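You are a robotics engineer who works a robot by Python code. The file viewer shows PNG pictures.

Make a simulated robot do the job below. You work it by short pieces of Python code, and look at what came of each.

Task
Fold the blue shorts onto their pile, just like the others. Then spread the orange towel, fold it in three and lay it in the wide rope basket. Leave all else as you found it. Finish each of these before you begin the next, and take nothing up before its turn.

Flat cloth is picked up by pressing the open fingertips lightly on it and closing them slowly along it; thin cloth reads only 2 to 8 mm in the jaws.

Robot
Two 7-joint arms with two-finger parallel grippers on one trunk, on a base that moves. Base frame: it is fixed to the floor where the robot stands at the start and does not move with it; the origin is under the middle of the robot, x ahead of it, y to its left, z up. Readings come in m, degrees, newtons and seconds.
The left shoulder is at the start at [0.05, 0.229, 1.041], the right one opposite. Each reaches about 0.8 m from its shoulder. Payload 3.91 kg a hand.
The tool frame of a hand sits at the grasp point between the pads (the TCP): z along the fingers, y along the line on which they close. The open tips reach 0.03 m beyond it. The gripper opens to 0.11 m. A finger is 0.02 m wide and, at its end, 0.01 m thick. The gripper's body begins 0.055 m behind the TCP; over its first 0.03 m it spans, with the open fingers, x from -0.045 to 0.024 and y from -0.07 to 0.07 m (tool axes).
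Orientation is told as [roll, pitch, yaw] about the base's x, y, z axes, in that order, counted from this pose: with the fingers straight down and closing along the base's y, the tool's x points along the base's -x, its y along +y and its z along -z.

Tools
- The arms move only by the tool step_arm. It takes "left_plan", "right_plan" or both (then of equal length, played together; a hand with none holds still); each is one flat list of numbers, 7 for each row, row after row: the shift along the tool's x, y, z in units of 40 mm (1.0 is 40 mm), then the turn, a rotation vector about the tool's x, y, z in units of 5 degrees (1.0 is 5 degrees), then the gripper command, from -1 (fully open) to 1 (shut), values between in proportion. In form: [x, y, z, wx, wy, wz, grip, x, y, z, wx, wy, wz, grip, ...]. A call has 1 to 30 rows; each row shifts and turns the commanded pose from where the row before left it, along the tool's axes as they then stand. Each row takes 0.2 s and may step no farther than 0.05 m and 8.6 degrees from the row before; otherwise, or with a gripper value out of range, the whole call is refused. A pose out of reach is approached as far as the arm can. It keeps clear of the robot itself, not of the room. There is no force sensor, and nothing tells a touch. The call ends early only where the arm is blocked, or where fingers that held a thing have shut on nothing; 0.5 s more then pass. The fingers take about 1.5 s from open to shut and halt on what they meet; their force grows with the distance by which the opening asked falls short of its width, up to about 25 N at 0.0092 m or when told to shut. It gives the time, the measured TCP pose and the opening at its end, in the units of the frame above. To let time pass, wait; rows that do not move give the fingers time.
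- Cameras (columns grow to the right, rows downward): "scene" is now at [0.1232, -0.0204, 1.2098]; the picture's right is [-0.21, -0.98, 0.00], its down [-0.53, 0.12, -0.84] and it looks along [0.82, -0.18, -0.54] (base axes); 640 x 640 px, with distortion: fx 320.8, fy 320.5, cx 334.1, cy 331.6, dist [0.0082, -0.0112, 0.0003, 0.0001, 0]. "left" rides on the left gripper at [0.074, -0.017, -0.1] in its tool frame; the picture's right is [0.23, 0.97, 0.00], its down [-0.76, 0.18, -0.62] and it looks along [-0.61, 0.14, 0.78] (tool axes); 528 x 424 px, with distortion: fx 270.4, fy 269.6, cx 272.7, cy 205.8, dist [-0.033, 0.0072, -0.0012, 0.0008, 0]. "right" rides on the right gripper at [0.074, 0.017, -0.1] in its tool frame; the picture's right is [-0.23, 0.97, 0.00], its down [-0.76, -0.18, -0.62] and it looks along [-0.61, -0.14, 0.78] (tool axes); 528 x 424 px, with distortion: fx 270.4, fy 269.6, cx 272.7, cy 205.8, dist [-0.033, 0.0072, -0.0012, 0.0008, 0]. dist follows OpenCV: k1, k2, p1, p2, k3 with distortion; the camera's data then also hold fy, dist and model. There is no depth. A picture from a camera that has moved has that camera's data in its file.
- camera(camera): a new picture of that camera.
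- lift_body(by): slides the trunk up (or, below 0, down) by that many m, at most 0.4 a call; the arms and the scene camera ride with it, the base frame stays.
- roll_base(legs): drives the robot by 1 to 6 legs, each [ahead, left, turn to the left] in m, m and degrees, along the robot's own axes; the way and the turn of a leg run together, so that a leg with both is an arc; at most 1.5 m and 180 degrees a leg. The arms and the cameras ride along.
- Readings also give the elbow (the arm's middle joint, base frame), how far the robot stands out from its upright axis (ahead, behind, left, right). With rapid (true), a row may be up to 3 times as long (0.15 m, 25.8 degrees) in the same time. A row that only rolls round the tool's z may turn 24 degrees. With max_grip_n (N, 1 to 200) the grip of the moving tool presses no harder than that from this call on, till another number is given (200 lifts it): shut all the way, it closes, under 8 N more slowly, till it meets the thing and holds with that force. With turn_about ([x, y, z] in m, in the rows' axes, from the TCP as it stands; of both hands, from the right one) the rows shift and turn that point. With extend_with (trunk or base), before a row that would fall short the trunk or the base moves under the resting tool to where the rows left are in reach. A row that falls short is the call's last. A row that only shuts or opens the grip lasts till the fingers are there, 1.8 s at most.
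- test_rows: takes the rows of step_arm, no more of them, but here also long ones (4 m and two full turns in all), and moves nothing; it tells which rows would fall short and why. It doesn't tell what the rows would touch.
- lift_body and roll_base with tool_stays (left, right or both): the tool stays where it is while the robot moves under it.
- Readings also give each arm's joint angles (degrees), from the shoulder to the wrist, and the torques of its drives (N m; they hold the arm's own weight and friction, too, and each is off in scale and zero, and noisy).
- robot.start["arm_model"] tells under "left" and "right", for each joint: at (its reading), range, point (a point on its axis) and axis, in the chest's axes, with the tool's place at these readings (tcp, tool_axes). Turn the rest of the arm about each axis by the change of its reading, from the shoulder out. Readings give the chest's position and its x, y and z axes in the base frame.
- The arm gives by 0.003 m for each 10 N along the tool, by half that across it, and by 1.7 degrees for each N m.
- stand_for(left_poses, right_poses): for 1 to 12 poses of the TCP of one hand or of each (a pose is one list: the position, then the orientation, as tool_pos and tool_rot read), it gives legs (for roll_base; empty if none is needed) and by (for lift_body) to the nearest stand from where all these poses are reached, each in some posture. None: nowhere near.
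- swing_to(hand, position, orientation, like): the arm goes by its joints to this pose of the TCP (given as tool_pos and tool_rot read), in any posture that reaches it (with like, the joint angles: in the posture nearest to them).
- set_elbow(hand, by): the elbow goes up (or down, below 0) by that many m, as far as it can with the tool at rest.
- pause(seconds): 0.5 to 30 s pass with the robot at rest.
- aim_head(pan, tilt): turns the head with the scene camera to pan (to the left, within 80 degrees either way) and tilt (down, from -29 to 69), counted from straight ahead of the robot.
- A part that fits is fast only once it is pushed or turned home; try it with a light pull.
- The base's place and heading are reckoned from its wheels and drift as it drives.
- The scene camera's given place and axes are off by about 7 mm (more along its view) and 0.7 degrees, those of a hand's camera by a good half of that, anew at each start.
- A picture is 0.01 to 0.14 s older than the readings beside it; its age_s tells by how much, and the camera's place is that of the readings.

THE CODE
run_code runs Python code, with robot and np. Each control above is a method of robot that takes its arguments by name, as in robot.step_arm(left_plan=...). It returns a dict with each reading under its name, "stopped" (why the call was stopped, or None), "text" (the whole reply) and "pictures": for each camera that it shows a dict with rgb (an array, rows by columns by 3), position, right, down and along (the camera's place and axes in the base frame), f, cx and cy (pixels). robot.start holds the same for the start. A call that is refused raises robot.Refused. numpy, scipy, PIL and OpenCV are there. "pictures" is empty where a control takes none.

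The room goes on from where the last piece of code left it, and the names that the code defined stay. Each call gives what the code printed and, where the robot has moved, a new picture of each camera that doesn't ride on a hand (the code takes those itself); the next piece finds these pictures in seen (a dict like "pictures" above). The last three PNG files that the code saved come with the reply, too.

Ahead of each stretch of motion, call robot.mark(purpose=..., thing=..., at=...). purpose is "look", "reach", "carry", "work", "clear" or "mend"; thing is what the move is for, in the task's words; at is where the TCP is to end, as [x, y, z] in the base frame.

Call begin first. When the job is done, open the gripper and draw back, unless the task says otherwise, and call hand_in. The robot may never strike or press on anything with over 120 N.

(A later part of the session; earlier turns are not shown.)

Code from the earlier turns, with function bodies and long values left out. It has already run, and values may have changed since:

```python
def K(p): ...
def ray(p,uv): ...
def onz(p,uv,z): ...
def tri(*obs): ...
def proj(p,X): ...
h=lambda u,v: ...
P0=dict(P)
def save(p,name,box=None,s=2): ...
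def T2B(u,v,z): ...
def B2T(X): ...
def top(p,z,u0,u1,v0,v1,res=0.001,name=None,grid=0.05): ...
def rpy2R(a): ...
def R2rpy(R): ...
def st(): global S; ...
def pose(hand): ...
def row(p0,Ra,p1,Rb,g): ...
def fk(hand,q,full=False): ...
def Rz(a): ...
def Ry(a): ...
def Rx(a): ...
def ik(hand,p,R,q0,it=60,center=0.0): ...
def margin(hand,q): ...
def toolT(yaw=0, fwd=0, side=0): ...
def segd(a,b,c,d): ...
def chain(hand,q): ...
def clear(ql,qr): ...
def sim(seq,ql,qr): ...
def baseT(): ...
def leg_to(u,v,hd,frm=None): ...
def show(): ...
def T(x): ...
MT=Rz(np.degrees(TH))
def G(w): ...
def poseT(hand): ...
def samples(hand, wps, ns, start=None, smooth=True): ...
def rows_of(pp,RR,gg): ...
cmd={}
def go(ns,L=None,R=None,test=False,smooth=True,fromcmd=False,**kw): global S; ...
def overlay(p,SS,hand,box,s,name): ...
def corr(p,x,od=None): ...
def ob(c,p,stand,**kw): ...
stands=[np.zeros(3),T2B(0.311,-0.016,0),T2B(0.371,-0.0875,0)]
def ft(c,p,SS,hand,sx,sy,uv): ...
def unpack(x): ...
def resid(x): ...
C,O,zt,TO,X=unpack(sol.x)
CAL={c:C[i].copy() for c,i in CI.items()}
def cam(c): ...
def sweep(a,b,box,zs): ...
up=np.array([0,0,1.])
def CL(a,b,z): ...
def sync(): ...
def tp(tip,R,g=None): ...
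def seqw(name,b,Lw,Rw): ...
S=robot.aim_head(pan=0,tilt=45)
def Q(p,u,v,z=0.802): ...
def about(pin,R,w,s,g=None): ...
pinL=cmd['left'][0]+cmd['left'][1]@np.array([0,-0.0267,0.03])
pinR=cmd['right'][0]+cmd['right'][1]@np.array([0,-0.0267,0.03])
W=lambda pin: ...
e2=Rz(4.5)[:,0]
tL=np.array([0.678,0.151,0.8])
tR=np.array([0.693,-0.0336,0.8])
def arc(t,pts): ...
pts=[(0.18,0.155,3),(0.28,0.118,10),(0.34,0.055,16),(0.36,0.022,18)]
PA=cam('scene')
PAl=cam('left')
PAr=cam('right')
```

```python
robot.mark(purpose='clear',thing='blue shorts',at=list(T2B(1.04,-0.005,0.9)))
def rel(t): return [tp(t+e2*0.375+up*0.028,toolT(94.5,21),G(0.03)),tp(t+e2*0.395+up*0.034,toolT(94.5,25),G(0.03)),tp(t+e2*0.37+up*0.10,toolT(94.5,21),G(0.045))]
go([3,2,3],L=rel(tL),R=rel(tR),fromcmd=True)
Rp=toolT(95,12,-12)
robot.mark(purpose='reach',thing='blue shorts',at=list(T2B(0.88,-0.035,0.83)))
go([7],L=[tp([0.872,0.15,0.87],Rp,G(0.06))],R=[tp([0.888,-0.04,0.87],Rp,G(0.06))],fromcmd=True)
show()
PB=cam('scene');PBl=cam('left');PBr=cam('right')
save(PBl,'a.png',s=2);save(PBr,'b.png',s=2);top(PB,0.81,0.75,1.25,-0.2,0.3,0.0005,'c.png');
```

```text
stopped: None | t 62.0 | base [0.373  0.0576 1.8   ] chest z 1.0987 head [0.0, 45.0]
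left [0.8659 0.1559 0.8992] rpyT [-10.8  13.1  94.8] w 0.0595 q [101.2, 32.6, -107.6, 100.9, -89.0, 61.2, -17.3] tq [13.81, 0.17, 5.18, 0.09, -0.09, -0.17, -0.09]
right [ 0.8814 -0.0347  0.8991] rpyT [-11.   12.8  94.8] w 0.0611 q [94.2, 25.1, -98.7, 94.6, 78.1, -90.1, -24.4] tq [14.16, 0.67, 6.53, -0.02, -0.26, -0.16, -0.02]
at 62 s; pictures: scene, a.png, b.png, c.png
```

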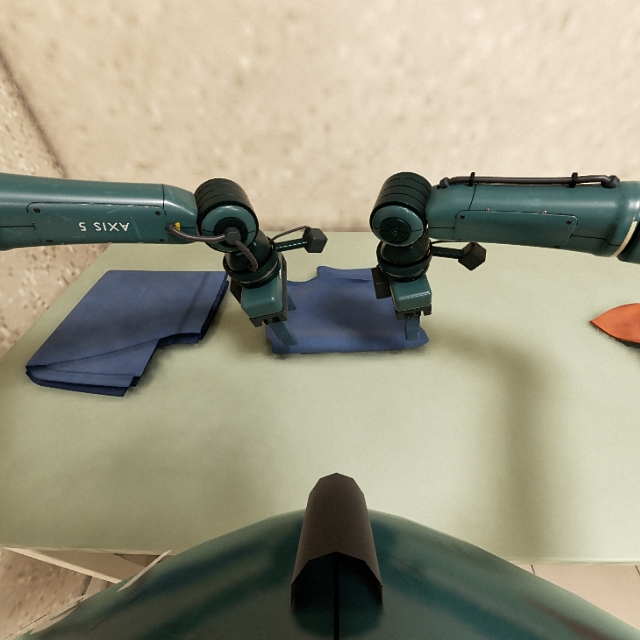

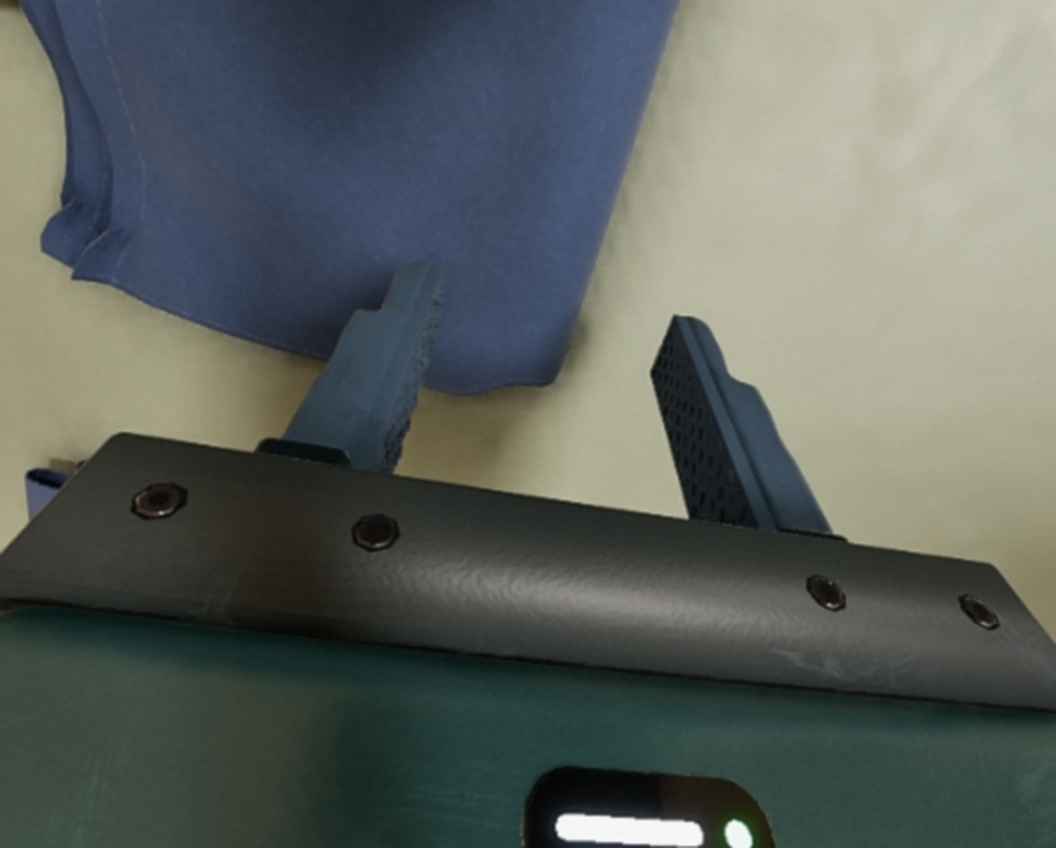

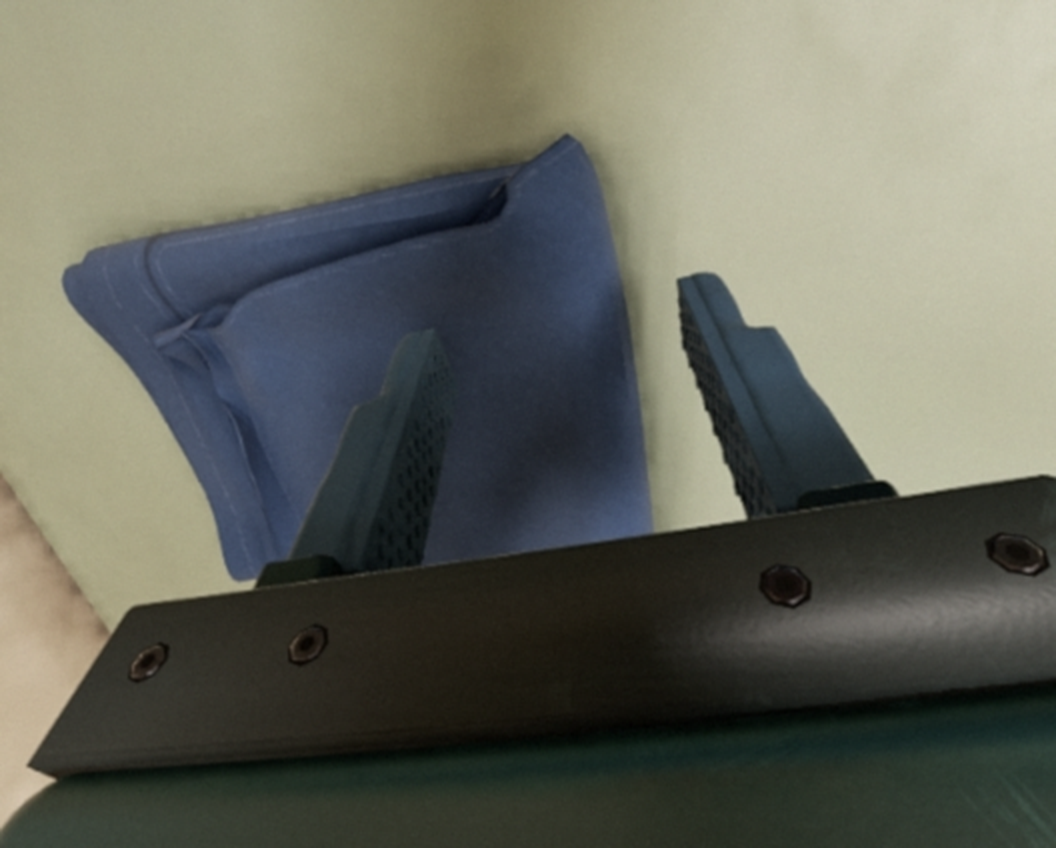

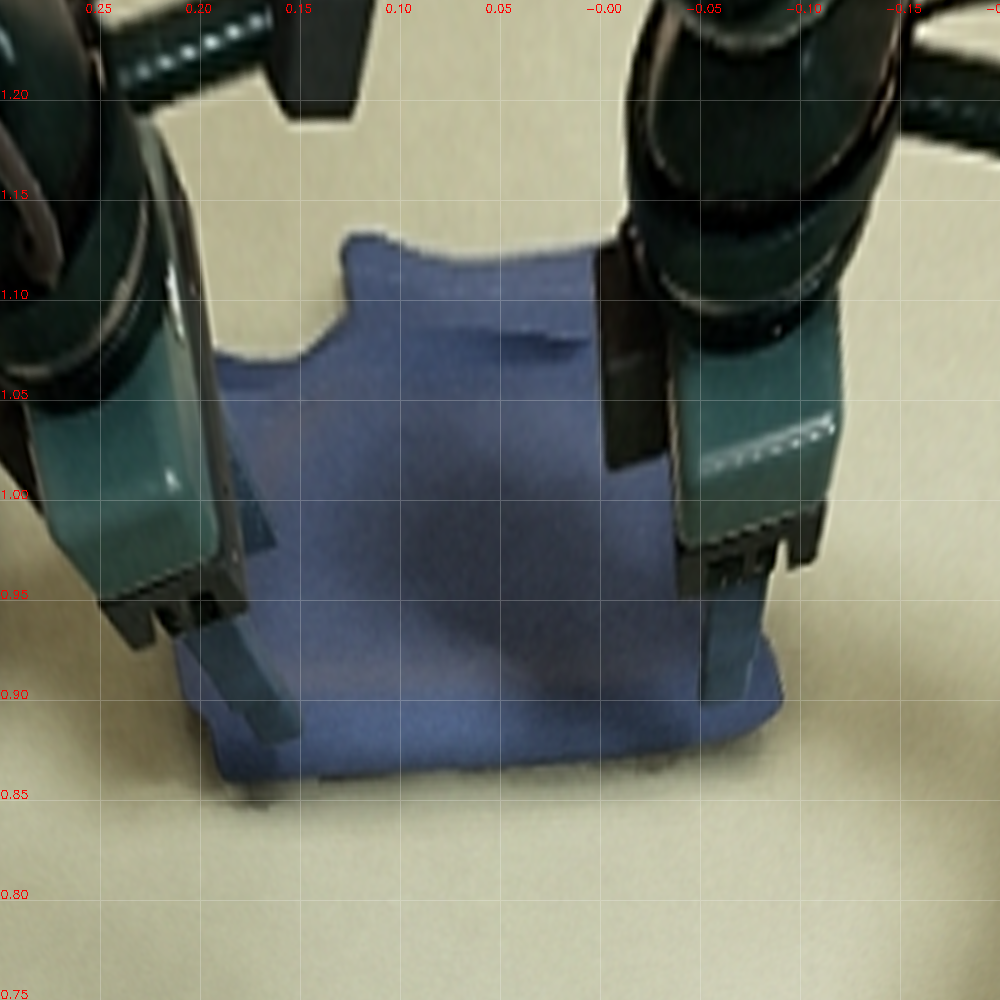

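```python
print('L edge',Q(PBl,582,310,0.812),Q(PBl,550,384,0.812),Q(PBl,676,5,0.812))
print('R edge',Q(PBr,568,133,0.812),Q(PBr,612,240,0.812),Q(PBr,632,350,0.812),Q(PBr,652,525,0.812))
c0s=corr(P0['scene'],CAL['scene'],list(O[0])+[stands[0]])
print('wall foot',Q(c0s,243,1147,0),Q(c0s,432,833,0),Q(c0s,155,1279,0),Q(c0s,470,765,0),'leg',Q(c0s,385,1053,0),Q(c0s,398,1030,0))
top(PB,0.826,0.7,1.15,0.2,0.65,0.0005,'a.png');
ql=np.array(S['left_joint angles']);qr=np.array(S['right_joint angles'])
def bundle(c,rot,fwd,z,half=0.095,g=None):
    R=Rz(rot)@toolT(95,fwd,-12);d=Rz(rot)@Rz(4.5)[:,1]*half;c=np.array([c[0],c[1],z])
    return tp(c+d,R,g),tp(c-d,R,g)
def sim2(seq,ql,qr):
    for name,b,(Lw,Rw) in seq:
        ql,qr=sim([(name,b,Lw[:2],Rw[:2])],ql,qr)
        M=Rz(b[2]);o=np.array([b[0],b[1],b[3]]);print('     elbows',M@chain('left',ql)[1]+o,M@chain('right',qr)[1]+o)
    return ql,qr
b0=(0.373,0.058,2,1.10);b1=(0.375,0.13,30,1.10);b2=(0.375,0.34,38,1.10)
sim2([('lift',b0,bundle((0.92,0.055),0,20,1.10)),
      ('rot',b0,bundle((0.89,-0.03),55,15,1.11)),
      ('touch',b1,bundle((0.935,0.29),85.5,5,1.11)),
      ('mid',b1,bundle((0.935,0.41),85.5,0,0.98)),
      ('mid',b2,bundle((0.935,0.41),85.5,0,0.98)),
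      ('end',b2,bundle((0.935,0.565),85.5,-10,0.85))],ql,qr);
```

```text
L edge [0.865  0.1566 0.812 ] [0.866  0.1885 0.812 ] [0.8725 0.0599 0.812 ]
R edge [ 0.8933 -0.0897  0.812 ] [ 0.8808 -0.0556  0.812 ] [ 0.8753 -0.0155  0.812 ] [0.8688 0.0663 0.812 ]
wall foot [0.4252 0.7738 0.    ] [1.0854 0.7818 0.    ] [0.2572 0.7857 0.    ] [1.33   0.7933 0.    ] leg [0.5966 0.6247 0.    ] [0.6375 0.6224 0.    ]
lift L e=0.000 q=[118  28 -93  85 -76  81 -27] m=34 R e=0.000 q=[120  20 -97  78  94 -98 -40] m=17 clear=0.185
     elbows [0.6607 0.4256 1.2319] [ 0.6931 -0.246   1.2479]
rot L e=0.000 q=[131   1 -97  82 -68  92  47] m=23 R e=0.000 q=[ 115   28  -90   69   98  -91 -107] m=24 clear=0.177
     elbows [0.6525 0.2842 1.3002] [ 0.6919 -0.2891  1.2183]
touch L e=0.000 q=[124  -5 -96  62 -67  91  38] m=18 R e=0.000 q=[ 113   12  -92   34   93  -99 -129] m=16 clear=0.139
     elbows [0.5485 0.4408 1.2703] [0.8007 0.0598 1.2186]
mid L e=0.000 q=[ 108   15 -100   77  -77   79   32] m=36 R e=0.041 q=[  99  -14  -87    2   80  -89 -135] m=0 clear=0.126
     elbows [0.5264 0.5497 1.1918] [0.7381 0.1853 1.1455]
mid L e=0.000 q=[109 -22 -94  61 -77  80  45] m=1 R e=0.811 q=[ 138  -23  -86    2   79  -87 -172] m=0 clear=0.164
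     elbows [0.565  0.608  1.1909] [0.6142 0.4132 1.3082]
end L e=0.000 q=[ 89   1 -96  68 -84  69  27] m=24 R e=0.550 q=[  98  -23  -80    2   79  -74 -172] m=0 clear=0.097
     elbows [0.5265 0.7314 1.0941] [0.686  0.4691 1.1417]
at 62 s; pictures: a.png
```

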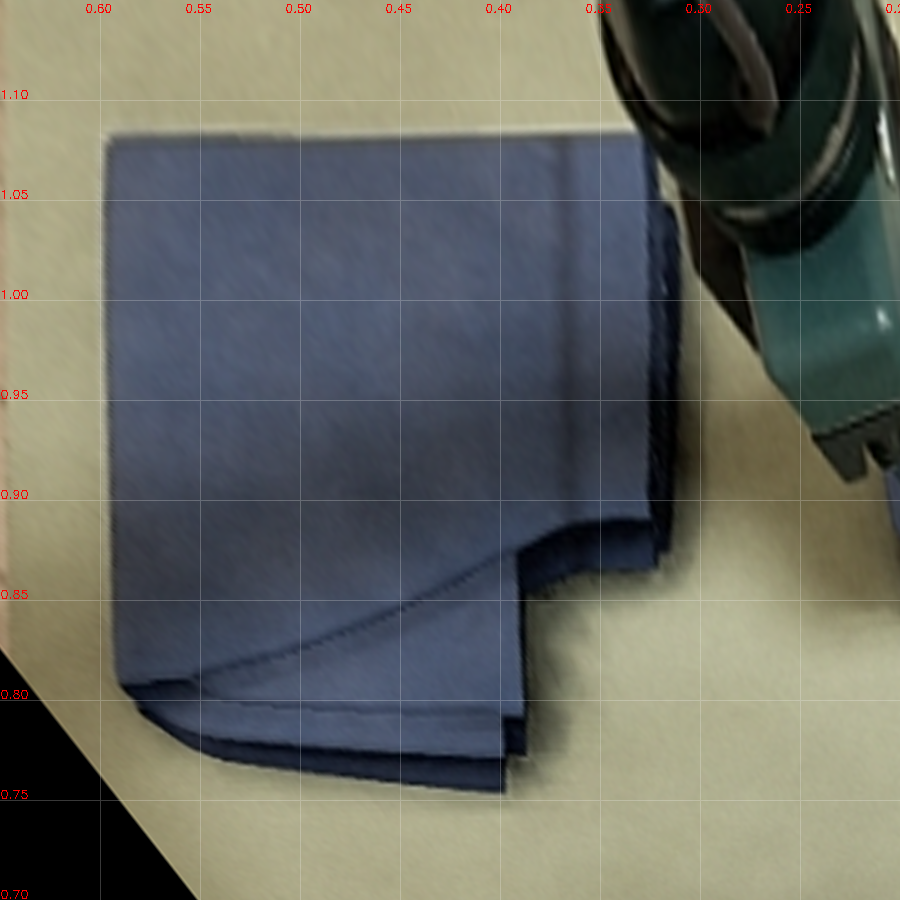

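```python
def geo(b,Lw,Rw):
    out=[]
    for sg,w in ((1,Lw),(-1,Rw)):
        sh=np.array([b[0],b[1],b[3]])+Rz(b[2])@np.array([0.05,sg*0.229,0]);wr=w[0]-0.19*w[1][:,2]
        d=wr-sh;D=np.linalg.norm(d);n=d/D;o=sg*np.cross(up,n);o/=np.linalg.norm(o)
        x=(D*D+0.3106**2-0.3007**2)/(2*D);hh=np.sqrt(max(0.3106**2-x*x,0));el=sh+n*x+o*hh
        j2=np.degrees(np.arcsin(sg*(Rz(-b[2])@(el-sh))[1]/np.linalg.norm(el-sh)))-3.7
        out.append((D,j2,el))
    return out
def bundle(c,rot,fwd,z,f=15,half=0.0925,g=None):
    R=Rz(rot)@toolT(94.5,fwd,-f);d=Rz(rot)@Rz(4.5)[:,1]*half;c=np.array([c[0],c[1],z])
    return tp(c+d,R,g),tp(c-d,R,g)
def score(b,poses):
    m=9
    for Lw,Rw in poses:
        (Dl,jl,el),(Dr,jr,er)=geo(b,Lw,Rw)
        m=min(m,(0.606-Dl)/0.015,(0.606-Dr)/0.015,(jl+23)/7,(jr+23)/7,(0.72-el[1])/0.035)
    return m
def best(poses,zc=1.10):
    return max((round(score((0.378,vb,hd,zc),poses),2),round(vb,2),hd) for vb in np.arange(0,0.37,0.02) for hd in range(10,60,3))
for f in (12,18,24):
    A=bundle((0.937,0.30),85.5,0,1.11,f);B=bundle((0.937,0.42),85.5,-5,0.98,f);C_=bundle((0.937,0.565),85.5,0,0.85,f);D_=bundle((0.937,0.565),85.5,-12,0.85,f)
    print(f,'touch+mid',best([A,B]),'mid+end',best([B,C_]),'mid+end tilted',best([B,D_]),'all',best([A,B,C_]), 'all, lean at start',best([bundle((0.937,0.32),85.5,-20,1.10,f),bundle((0.937,0.42),85.5,-12,0.98,f),C_]))
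```

```text
12 touch+mid (np.float64(0.26), np.float64(0.3), 19) mid+end (np.float64(0.28), np.float64(0.3), 37) mid+end tilted (np.float64(-0.42), np.float64(0.32), 40) all (np.float64(-1.91), np.float64(0.36), 19) all, lean at start (np.float64(-0.42), np.float64(0.32), 31)
18 touch+mid (np.float64(0.7), np.float64(0.3), 19) mid+end (np.float64(0.81), np.float64(0.28), 40) mid+end tilted (np.float64(-0.02), np.float64(0.3), 43) all (np.float64(-1.23), np.float64(0.3), 28) all, lean at start (np.float64(-0.04), np.float64(0.28), 37)
24 touch+mid (np.float64(1.45), np.float64(0.22), 28) mid+end (np.float64(1.1), np.float64(0.26), 43) mid+end tilted (np.float64(0.33), np.float64(0.28), 46) all (np.float64(-0.56), np.float64(0.28), 31) all, lean at start (np.float64(0.35), np.float64(0.26), 40)
at 62 s; pictures: none, as the robot has not moved
```

```python
def bundle(c,rot,fwd,z,f=23,half=0.10,g=None):
    R=Rz(rot)@toolT(94.5,fwd,-f);d=Rz(rot)@Rz(4.5)[:,1]*half;c=np.array([c[0],c[1],z])
    return tp(c+d,R,g),tp(c-d,R,g)
for f in (23,):
    A=bundle((0.935,0.31),85.5,-10,1.10,f);B=bundle((0.935,0.42),85.5,-8,0.98,f);C_=bundle((0.935,0.565),85.5,0,0.85,f);D_=bundle((0.935,0.565),85.5,-10,0.85,f)
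    print(f,'touch+mid',best([A,B]),'mid+end',best([B,C_]),'mid+end tilted',best([B,D_]),'all',best([A,B,C_]),'lean',best([bundle((0.935,0.33),85.5,-25,1.09,f),bundle((0.935,0.43),85.5,-15,0.98,f),C_]))
    for b in [(0.378,0.26,38,1.10),(0.378,0.28,36,1.10),(0.378,0.26,38,1.14)]:
        print(b)
        for w in (bundle((0.935,0.33),85.5,-25,1.09,f),bundle((0.935,0.43),85.5,-15,0.98,f),C_): print('  ',geo(b,*w))
Lw,Rw=bundle((0.882,0.058),0,12,0.805,g=G(0.06));print(Lw[0],Rw[0])
go([6],L=[Lw],R=[Rw],fromcmd=True,test=True)
L2,R2=bundle((0.92,0.058),0,20,1.10);L3,R3=bundle((0.89,-0.03),52,-15,1.11)
go([6,10,14],L=[Lw,L2,L3],R=[Rw,R2,R3],fromcmd=True,test=True)
```

```text
23 touch+mid (np.float64(1.63), np.float64(0.24), 31) mid+end (np.float64(1.11), np.float64(0.24), 46) mid+end tilted (np.float64(0.63), np.float64(0.28), 46) all (np.float64(-0.26), np.float64(0.28), 37) lean (np.float64(0.5), np.float64(0.26), 40)
(0.378, 0.26, 38, 1.1)
   [(np.float64(0.5198738668275101), np.float64(-13.545279688409341), array([0.5399, 0.6097, 1.1887])), (np.float64(0.5445844183380696), np.float64(22.75894126817039), array([0.8513, 0.1636, 1.1885]))]
   [(np.float64(0.48669226137121624), np.float64(-2.2131876408886124), array([0.5142, 0.6673, 1.1388])), (np.float64(0.5576869571355986), np.float64(14.240053179318448), array([0.8482, 0.2153, 1.1385]))]
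   [(np.float64(0.4857796400287769), np.float64(7.070198466309882), array([0.4804, 0.7042, 1.0756])), (np.float64(0.6066102018070455), np.float64(-8.405652198433028), array([0.7859, 0.3204, 1.0759]))]
(0.378, 0.28, 36, 1.1)
   [(np.float64(0.5153650202911442), np.float64(-13.550636054705862), array([0.552 , 0.6238, 1.1887])), (np.float64(0.5406820126590908), np.float64(23.142312538733584), array([0.8479, 0.165 , 1.1886]))]
   [(np.float64(0.4788527314635239), np.float64(-1.8282765394505602), array([0.5271, 0.6839, 1.1388])), (np.float64(0.5521919137948716), np.float64(14.879383709364006), array([0.8474, 0.2156, 1.1386]))]
   [(np.float64(0.4741808724188643), np.float64(8.19059620905725), array([0.4913, 0.7245, 1.0756])), (np.float64(0.599694365267487), np.float64(-5.1449089287920975), array([0.7989, 0.3124, 1.0759]))]
(0.378, 0.26, 38, 1.14)
   [(np.float64(0.5079230736996123), np.float64(-12.30978528276199), array([0.541 , 0.6189, 1.2083])), (np.float64(0.5331877718804958), np.float64(24.97449032134861), array([0.8581, 0.1553, 1.2082]))]
   [(np.float64(0.4821000971188072), np.float64(-1.7770859704997322), array([0.5142, 0.6702, 1.1583])), (np.float64(0.5536839247463285), np.float64(15.082559199555362), array([0.8512, 0.2122, 1.1582]))]
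   [(np.float64(0.4913053767726596), np.float64(6.462469405307469), array([0.481 , 0.7006, 1.0952])), (np.float64(0.6110442304085862), np.float64(-13.675656631884785), array([0.7638, 0.3391, 1.0955]))]
[0.8679 0.1692 0.832 ] [ 0.8836 -0.0302  0.832 ]
left max step 0.011331944384952157 1.8178301799234693
right max step 0.011136343902106351 1.8178301799234693
TEST: every row is in reach
left max step 0.043474985347266286 3.524781065132924
right max step 0.04340751744653166 3.524781065132924
TEST: every row is in reach
at 62 s; pictures: scene
```

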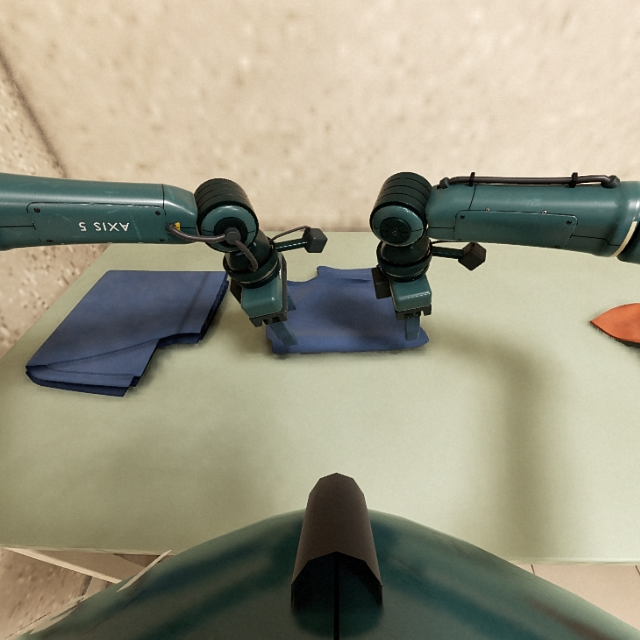

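```python
def corners(p,R,w,s): return np.array([p+R@np.array([x,s*(w/2+y),0.03]) for x in (-.01,.01) for y in (0,.01)])
def low(w_,w,z):
    p,R,g=w_;m=min(corners(p,R,w,1)[:,2].min(),corners(p,R,w,-1)[:,2].min());return (p+up*(z-m),R,g)
Lw,Rw=bundle((0.8815,0.058),0,9,0.805,g=G(0.06))
Lw=low(Lw,0.06,0.7975);Rw=low(Rw,0.06,0.7975)
Lw[0][0]+=0.002
print(corners(Lw[0],Lw[1],0.06,1),corners(Lw[0],Lw[1],0.06,-1))
go([3,4],L=[(Lw[0]+up*0.04,Lw[1],Lw[2]),Lw],R=[(Rw[0]+up*0.04,Rw[1],Rw[2]),Rw],fromcmd=True)
show();print(Lw[0],Rw[0])
save(cam('left'),'a.png');save(cam('right'),'b.png');save(cam('scene'),'c.png',(180,150,500,380),4)
```

```text
[[0.8453 0.1628 0.7986]
 [0.8355 0.1615 0.7975]
 [0.8469 0.1446 0.8066]
 [0.837  0.1432 0.8055]] [[0.9044 0.1708 0.8054]
 [0.9143 0.1721 0.8065]
 [0.906  0.1526 0.8134]
 [0.9158 0.1539 0.8145]]
stopped: None | t 63.7 | base [0.373  0.0576 1.8   ] chest z 1.1023 head [0.0, 45.0]
left [0.871  0.169  0.8344] rpyT [-7.  23.6 94.8] w 0.0595 q [89.9, 37.6, -107.2, 96.6, -86.4, 48.8, -28.9] tq [12.73, 1.02, 4.55, 0.98, -0.08, -0.33, 0.02]
right [ 0.8842 -0.0311  0.8345] rpyT [-7.1 23.5 94.9] w 0.0611 q [88.3, 15.9, -105.1, 84.2, 73.8, -92.9, -24.4] tq [14.07, 0.0, 5.6, -0.3, -0.31, -0.13, 0.0]
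[0.871  0.1693 0.8333] [ 0.8847 -0.0301  0.8333]
at 64 s; pictures: scene, a.png, b.png, c.png
```

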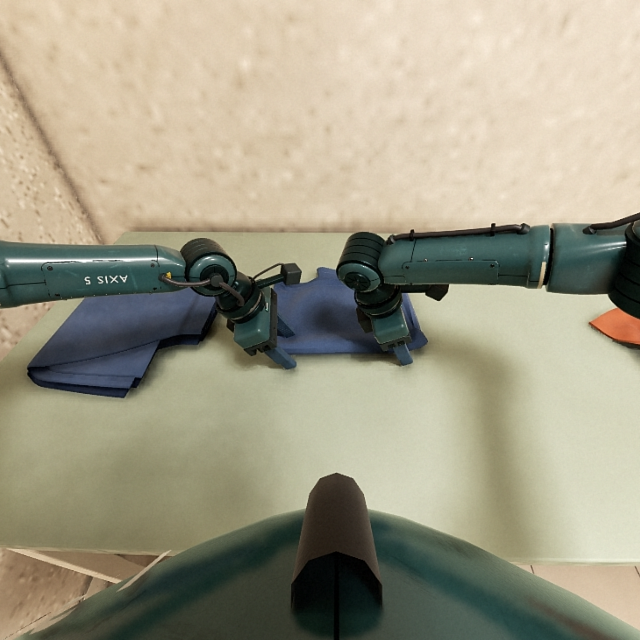

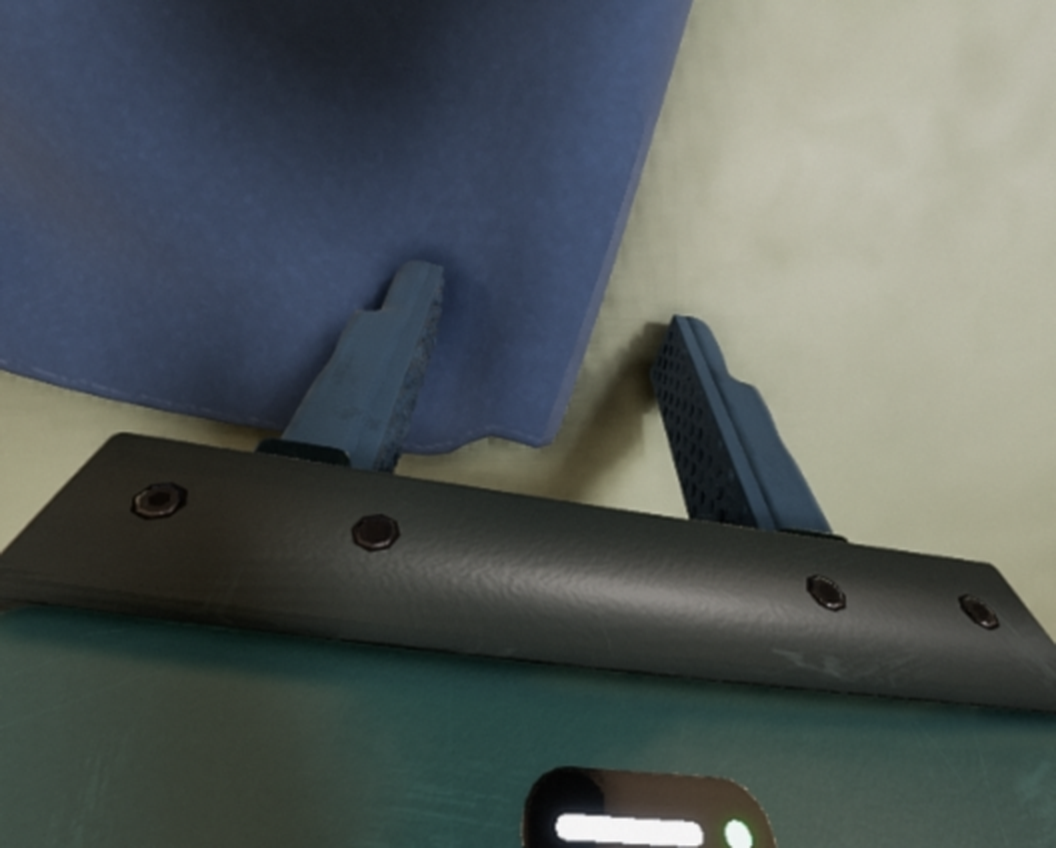

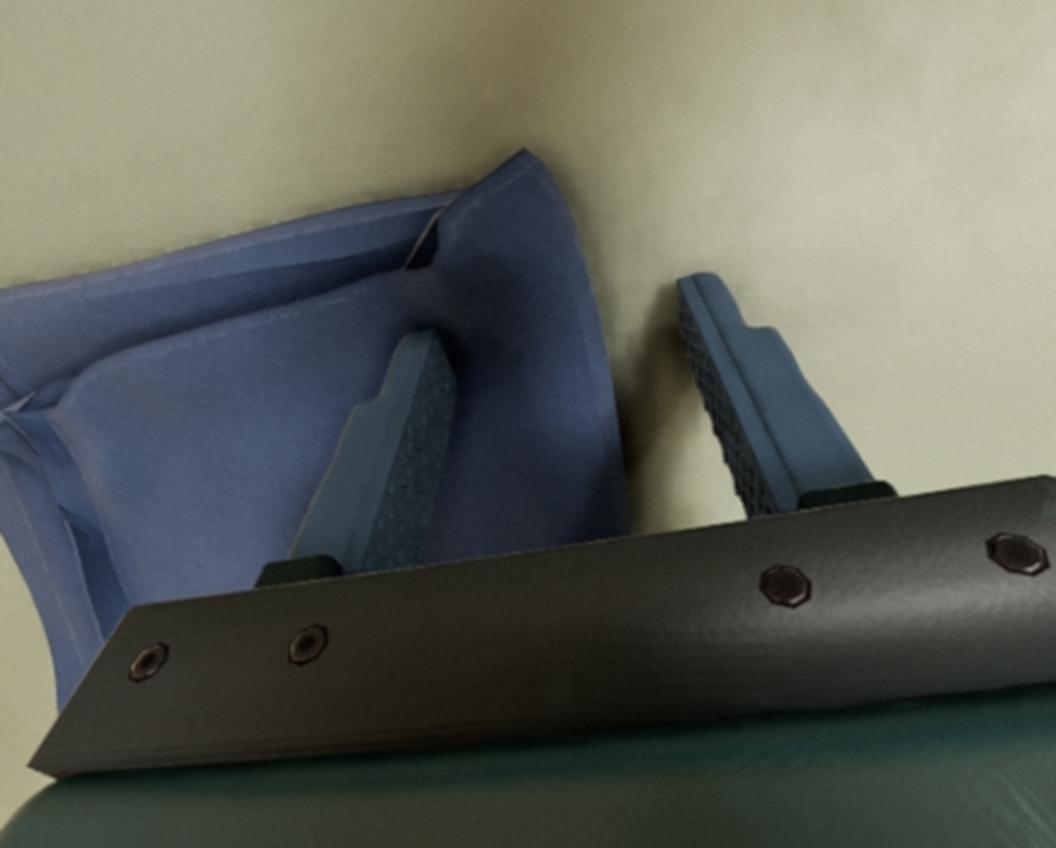

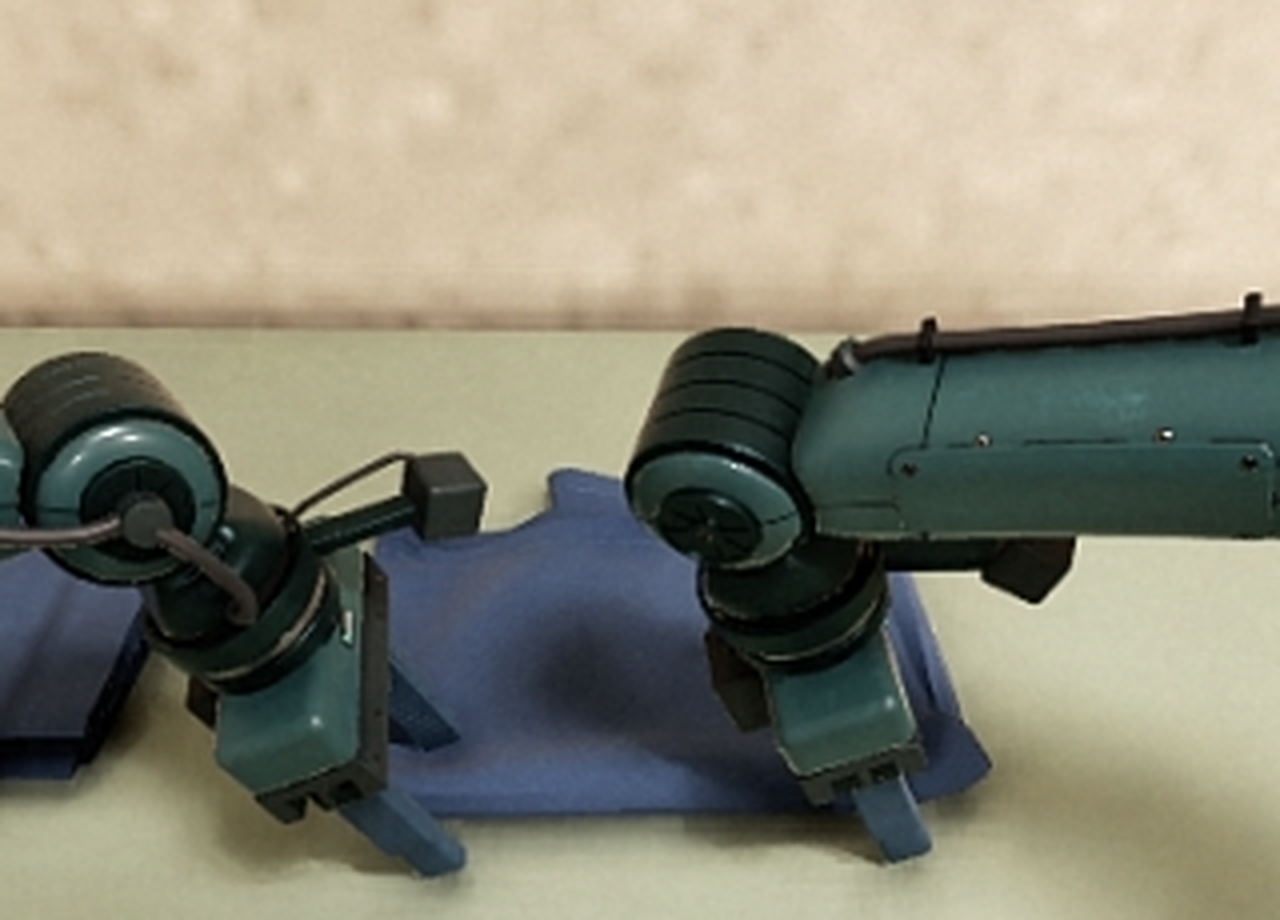

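```python
pinL=cmd['left'][0]+cmd['left'][1]@np.array([0,-0.03,0.03])-up*0.002;pinR=cmd['right'][0]+cmd['right'][1]@np.array([0,-0.03,0.03])-up*0.002
robot.mark(purpose='reach',thing='blue shorts',at=list(T2B(0.905,-0.03,0.835)))
W=lambda pin:[about(pin,toolT(94.5,10,-23),0.045,-1),about(pin,toolT(94.5,12,-23),0.027,-1),about(pin+up*0.002,toolT(94.5,12,-23),0.014,-1,G(0.008)),(None,None,1),(None,None,1)]
go([2,3,3,1,2],L=W(pinL),R=W(pinR),fromcmd=True,smooth=False)
show()
save(cam('left'),'a.png');save(cam('right'),'b.png');save(cam('scene'),'c.png',(180,150,500,380),4)
```

```text
stopped: None | t 66.3 | base [0.373  0.0576 1.8   ] chest z 1.1025 head [0.0, 45.0]
left [0.8916 0.1697 0.839 ] rpyT [-10.5  24.3  94.5] w 0.0083 q [89.7, 36.8, -106.5, 94.0, -88.1, 47.3, -29.2] tq [11.23, 2.16, 2.61, 0.08, -0.25, 0.54, -0.02]
right [ 0.9044 -0.0273  0.838 ] rpyT [-10.1  23.8  94.9] w 0.0077 q [88.5, 14.5, -105.2, 80.9, 71.5, -91.3, -26.5] tq [13.61, 0.83, 4.69, -0.61, -0.37, -0.15, 0.0]
at 66 s; pictures: scene, a.png, b.png, c.png
```

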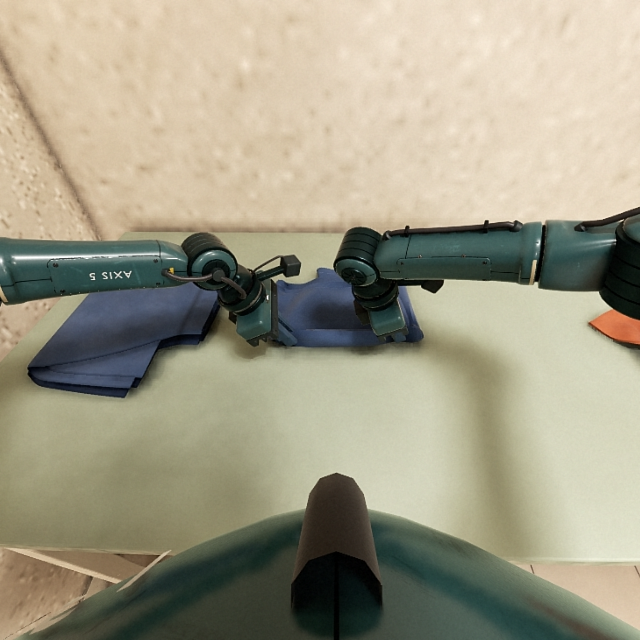

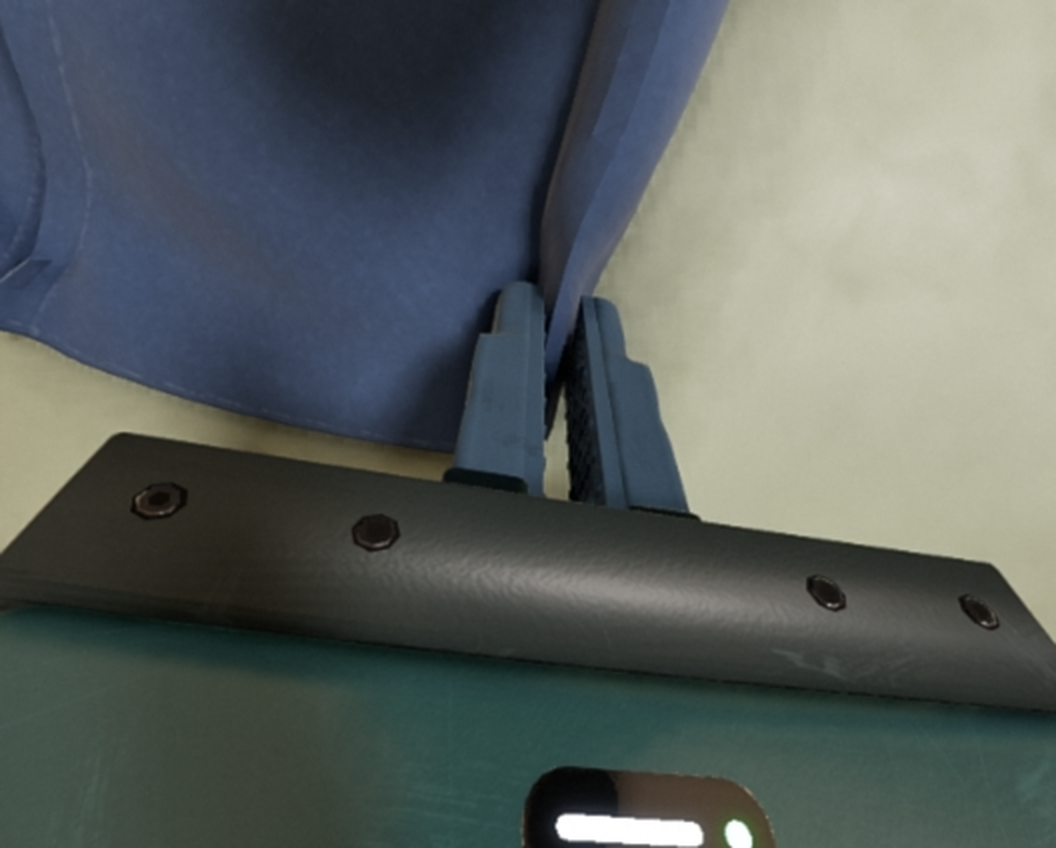

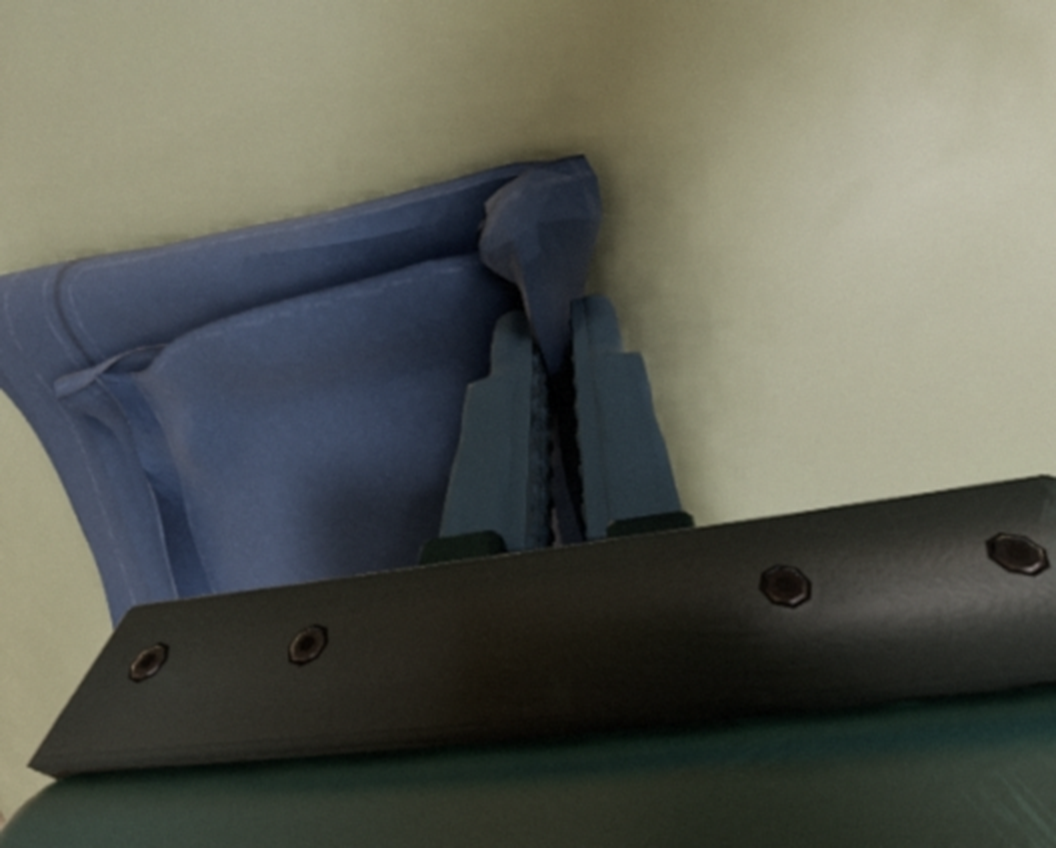

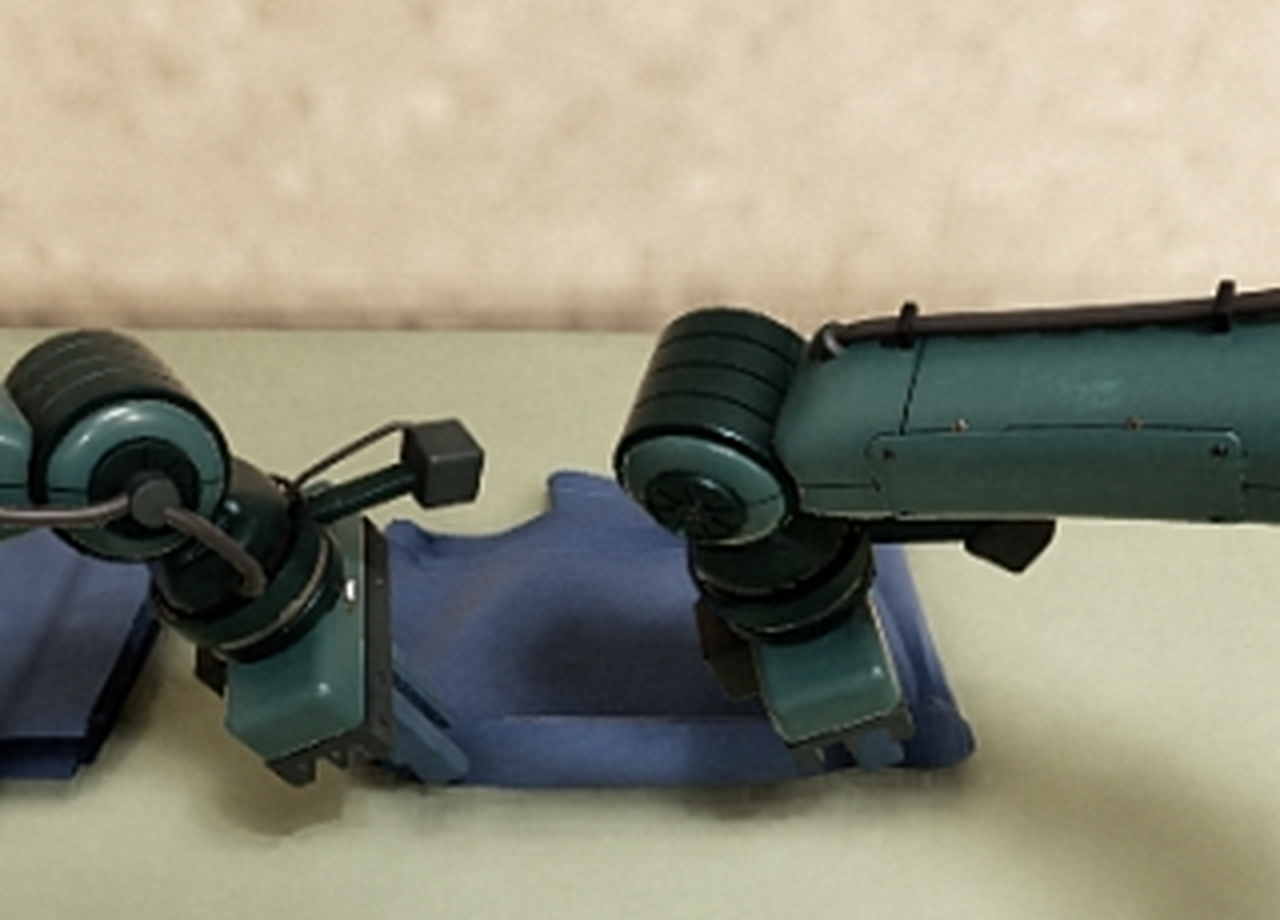

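```python
robot.mark(purpose='carry',thing='blue shorts',at=list(T2B(1.025,0.565,0.875)))
w1=bundle((0.92,0.06),0,10,0.88,half=0.099);w2=bundle((0.935,0.06),0,5,0.99,half=0.099);w3=bundle((0.93,0.06),0,3,1.085,half=0.099)
go([4,4,4],L=[w1[0],w2[0],w3[0]],R=[w1[1],w2[1],w3[1]],fromcmd=True)
show()
PC=cam('scene');save(cam('left'),'a.png',s=1.5);save(cam('right'),'b.png',s=1.5);save(PC,'c.png',(180,80,500,380),4)
```

```text
stopped: None | t 69.2 | base [0.373  0.0576 1.8   ] chest z 1.1017 head [0.0, 45.0]
left [0.921  0.1702 1.1131] rpyT [-1.2 23.  94.9] w 0.0077 q [112.0, 26.7, -92.2, 68.3, -59.5, 86.5, -41.9] tq [15.36, 0.55, 4.76, -0.57, 0.19, -0.32, -0.04]
right [ 0.936  -0.0274  1.1131] rpyT [-1.1 23.2 94.7] w 0.0074 q [118.6, 3.2, -108.4, 50.8, 103.1, -110.1, -53.0] tq [15.8, 2.27, 3.99, -2.5, -0.62, -0.29, 0.04]
at 69 s; pictures: scene, a.png, b.png, c.png
```

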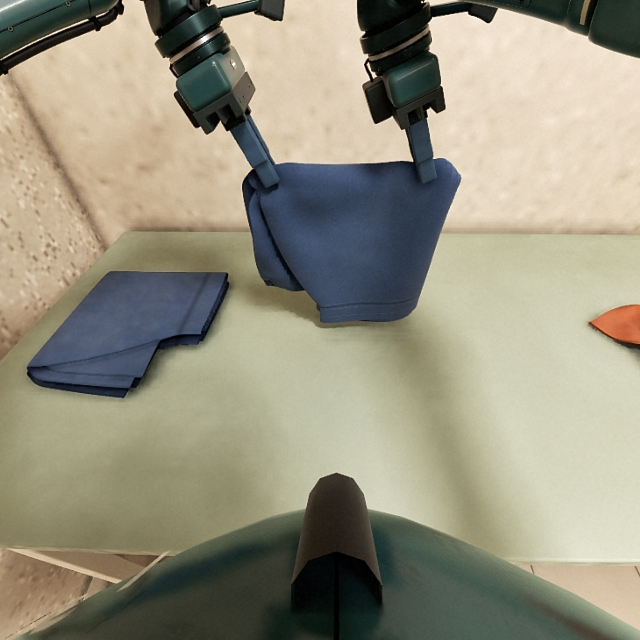

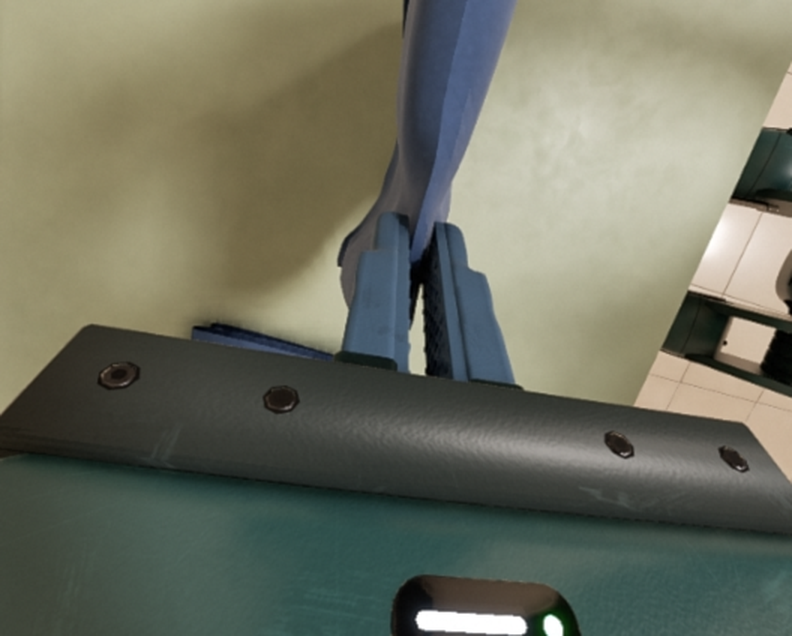

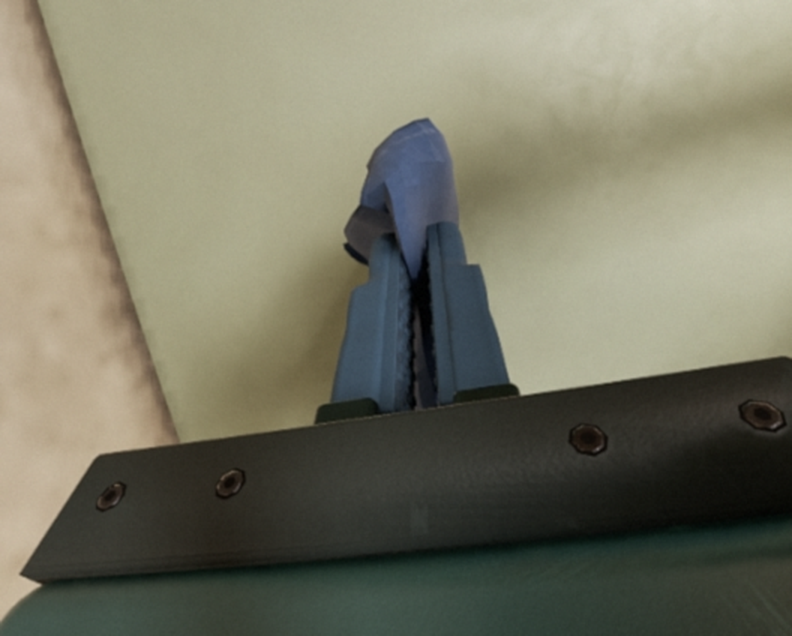

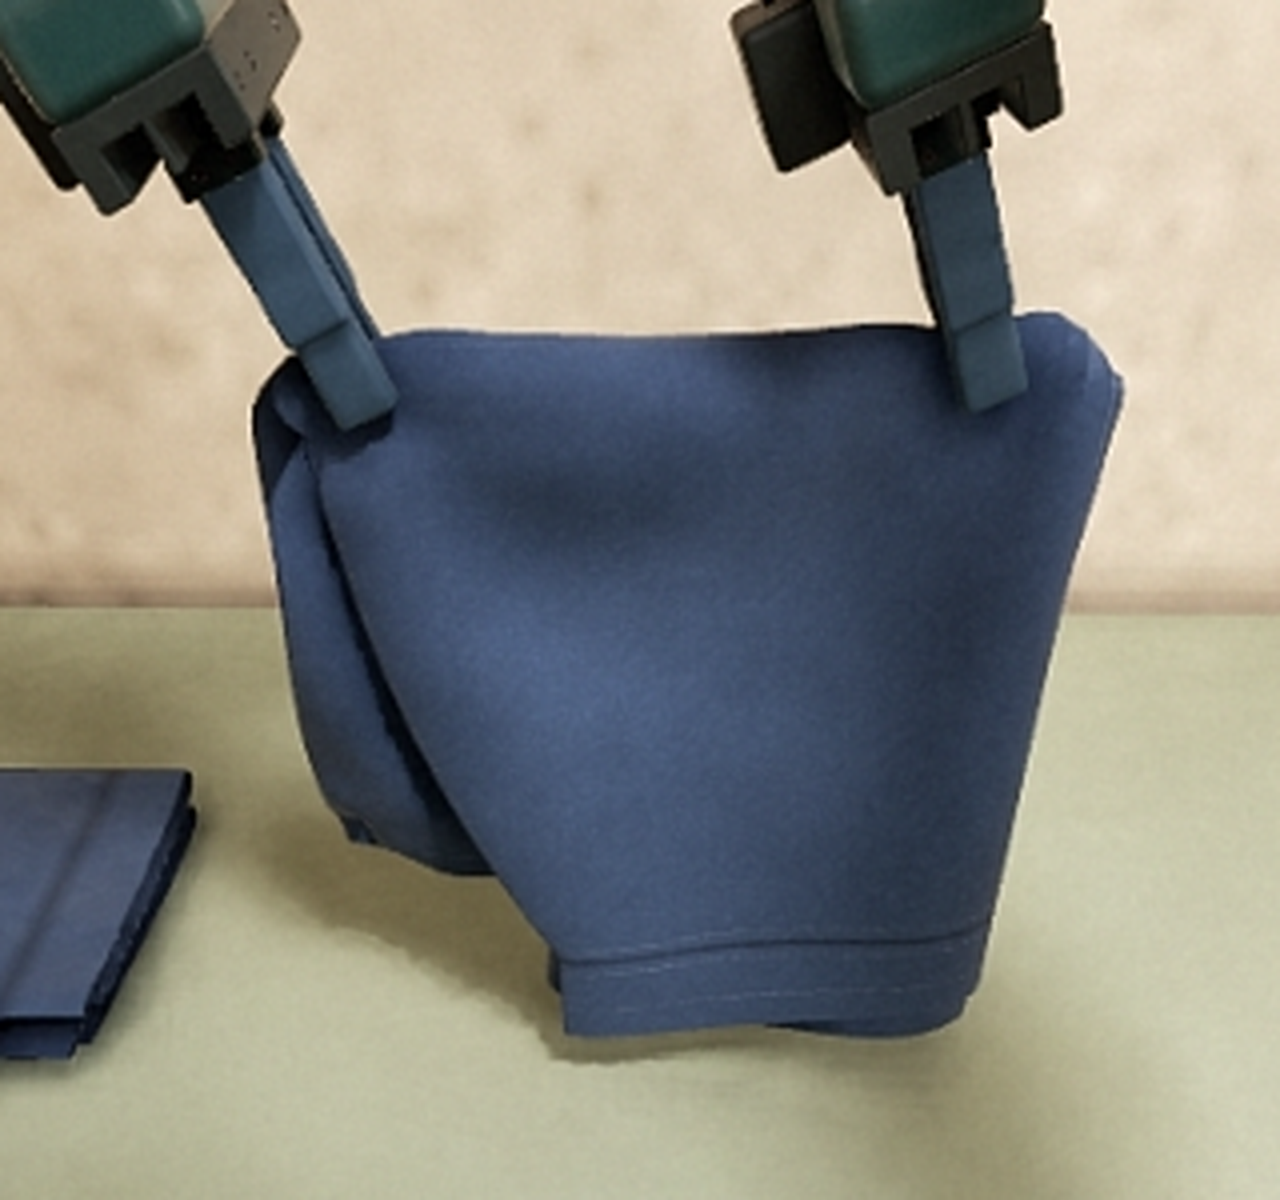

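```python
ql=np.array(S['left_joint angles']);qr=np.array(S['right_joint angles'])
B=lambda c,rot,fwd,z,f=23,g=None: bundle(c,rot,fwd,z,f,0.099,g)
b0=(0.373,0.058,2,1.10);b1=(0.378,0.25,31,1.10);b2=(0.378,0.26,44,1.10)
sim2([('rot',b0,B((0.885,0.07),50,0,1.09)),
      ('turned',b1,B((0.89,0.27),50,0,1.09)),
      ('touch',b1,B((0.937,0.31),85.5,-10,1.09)),
      ('mid',b1,B((0.937,0.44),85.5,-8,0.96)),
      ('mid',b2,B((0.937,0.44),85.5,-8,0.96)),
      ('end',b2,B((0.937,0.57),85.5,-5,0.85))],ql,qr);
go([12],L=[B((0.885,0.07),50,0,1.09)[0]],R=[B((0.885,0.07),50,0,1.09)[1]],fromcmd=True,test=True)
```

```text
rot L e=0.000 q=[125  35 -95 108 -70  76  37] m=36 R e=0.000 q=[ 118    3 -101   55   95  -99  -95] m=16 clear=0.180
     elbows [0.6269 0.4587 1.2506] [ 0.7077 -0.1578  1.2406]
turned L e=0.000 q=[118   1 -87  81 -67  75  16] m=24 R e=0.000 q=[ 129   47 -110   91   94 -107  -76] m=8 clear=0.182
     elbows [0.544  0.6027 1.246 ] [ 0.8026 -0.0097  1.2378]
touch L e=0.000 q=[120  -4 -90  76 -70  72  50] m=19 R e=0.000 q=[ 120   29 -107   66   89 -100 -116] m=15 clear=0.152
     elbows [0.5536 0.5734 1.253 ] [0.8188 0.0922 1.2339]
mid L e=0.000 q=[104  14 -97  91 -85  64  45] m=37 R e=0.000 q=[ 101    9 -101   46   80  -91 -112] m=24 clear=0.160
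     elbows [0.528  0.6731 1.1737] [0.8156 0.2101 1.153 ]
mid L e=0.000 q=[101  -4 -92  76 -84  66  36] m=19 R e=0.000 q=[ 104   36 -103   71   78  -95 -101] m=20 clear=0.174
     elbows [0.502  0.6387 1.1578] [0.8725 0.1876 1.1589]
end L e=0.000 q=[ 88   6 -95  71 -92  60  21] m=29 R e=0.000 q=[  87    6  -95   27   70  -82 -111] m=25 clear=0.162
     elbows [0.4687 0.6843 1.0846] [0.8062 0.3342 1.0798]
left max step 0.010853117435637683 4.075069032123405
right max step 0.0042935529658542 4.075069032123405
TEST: every row is in reach
at 72 s; pictures: scene
```

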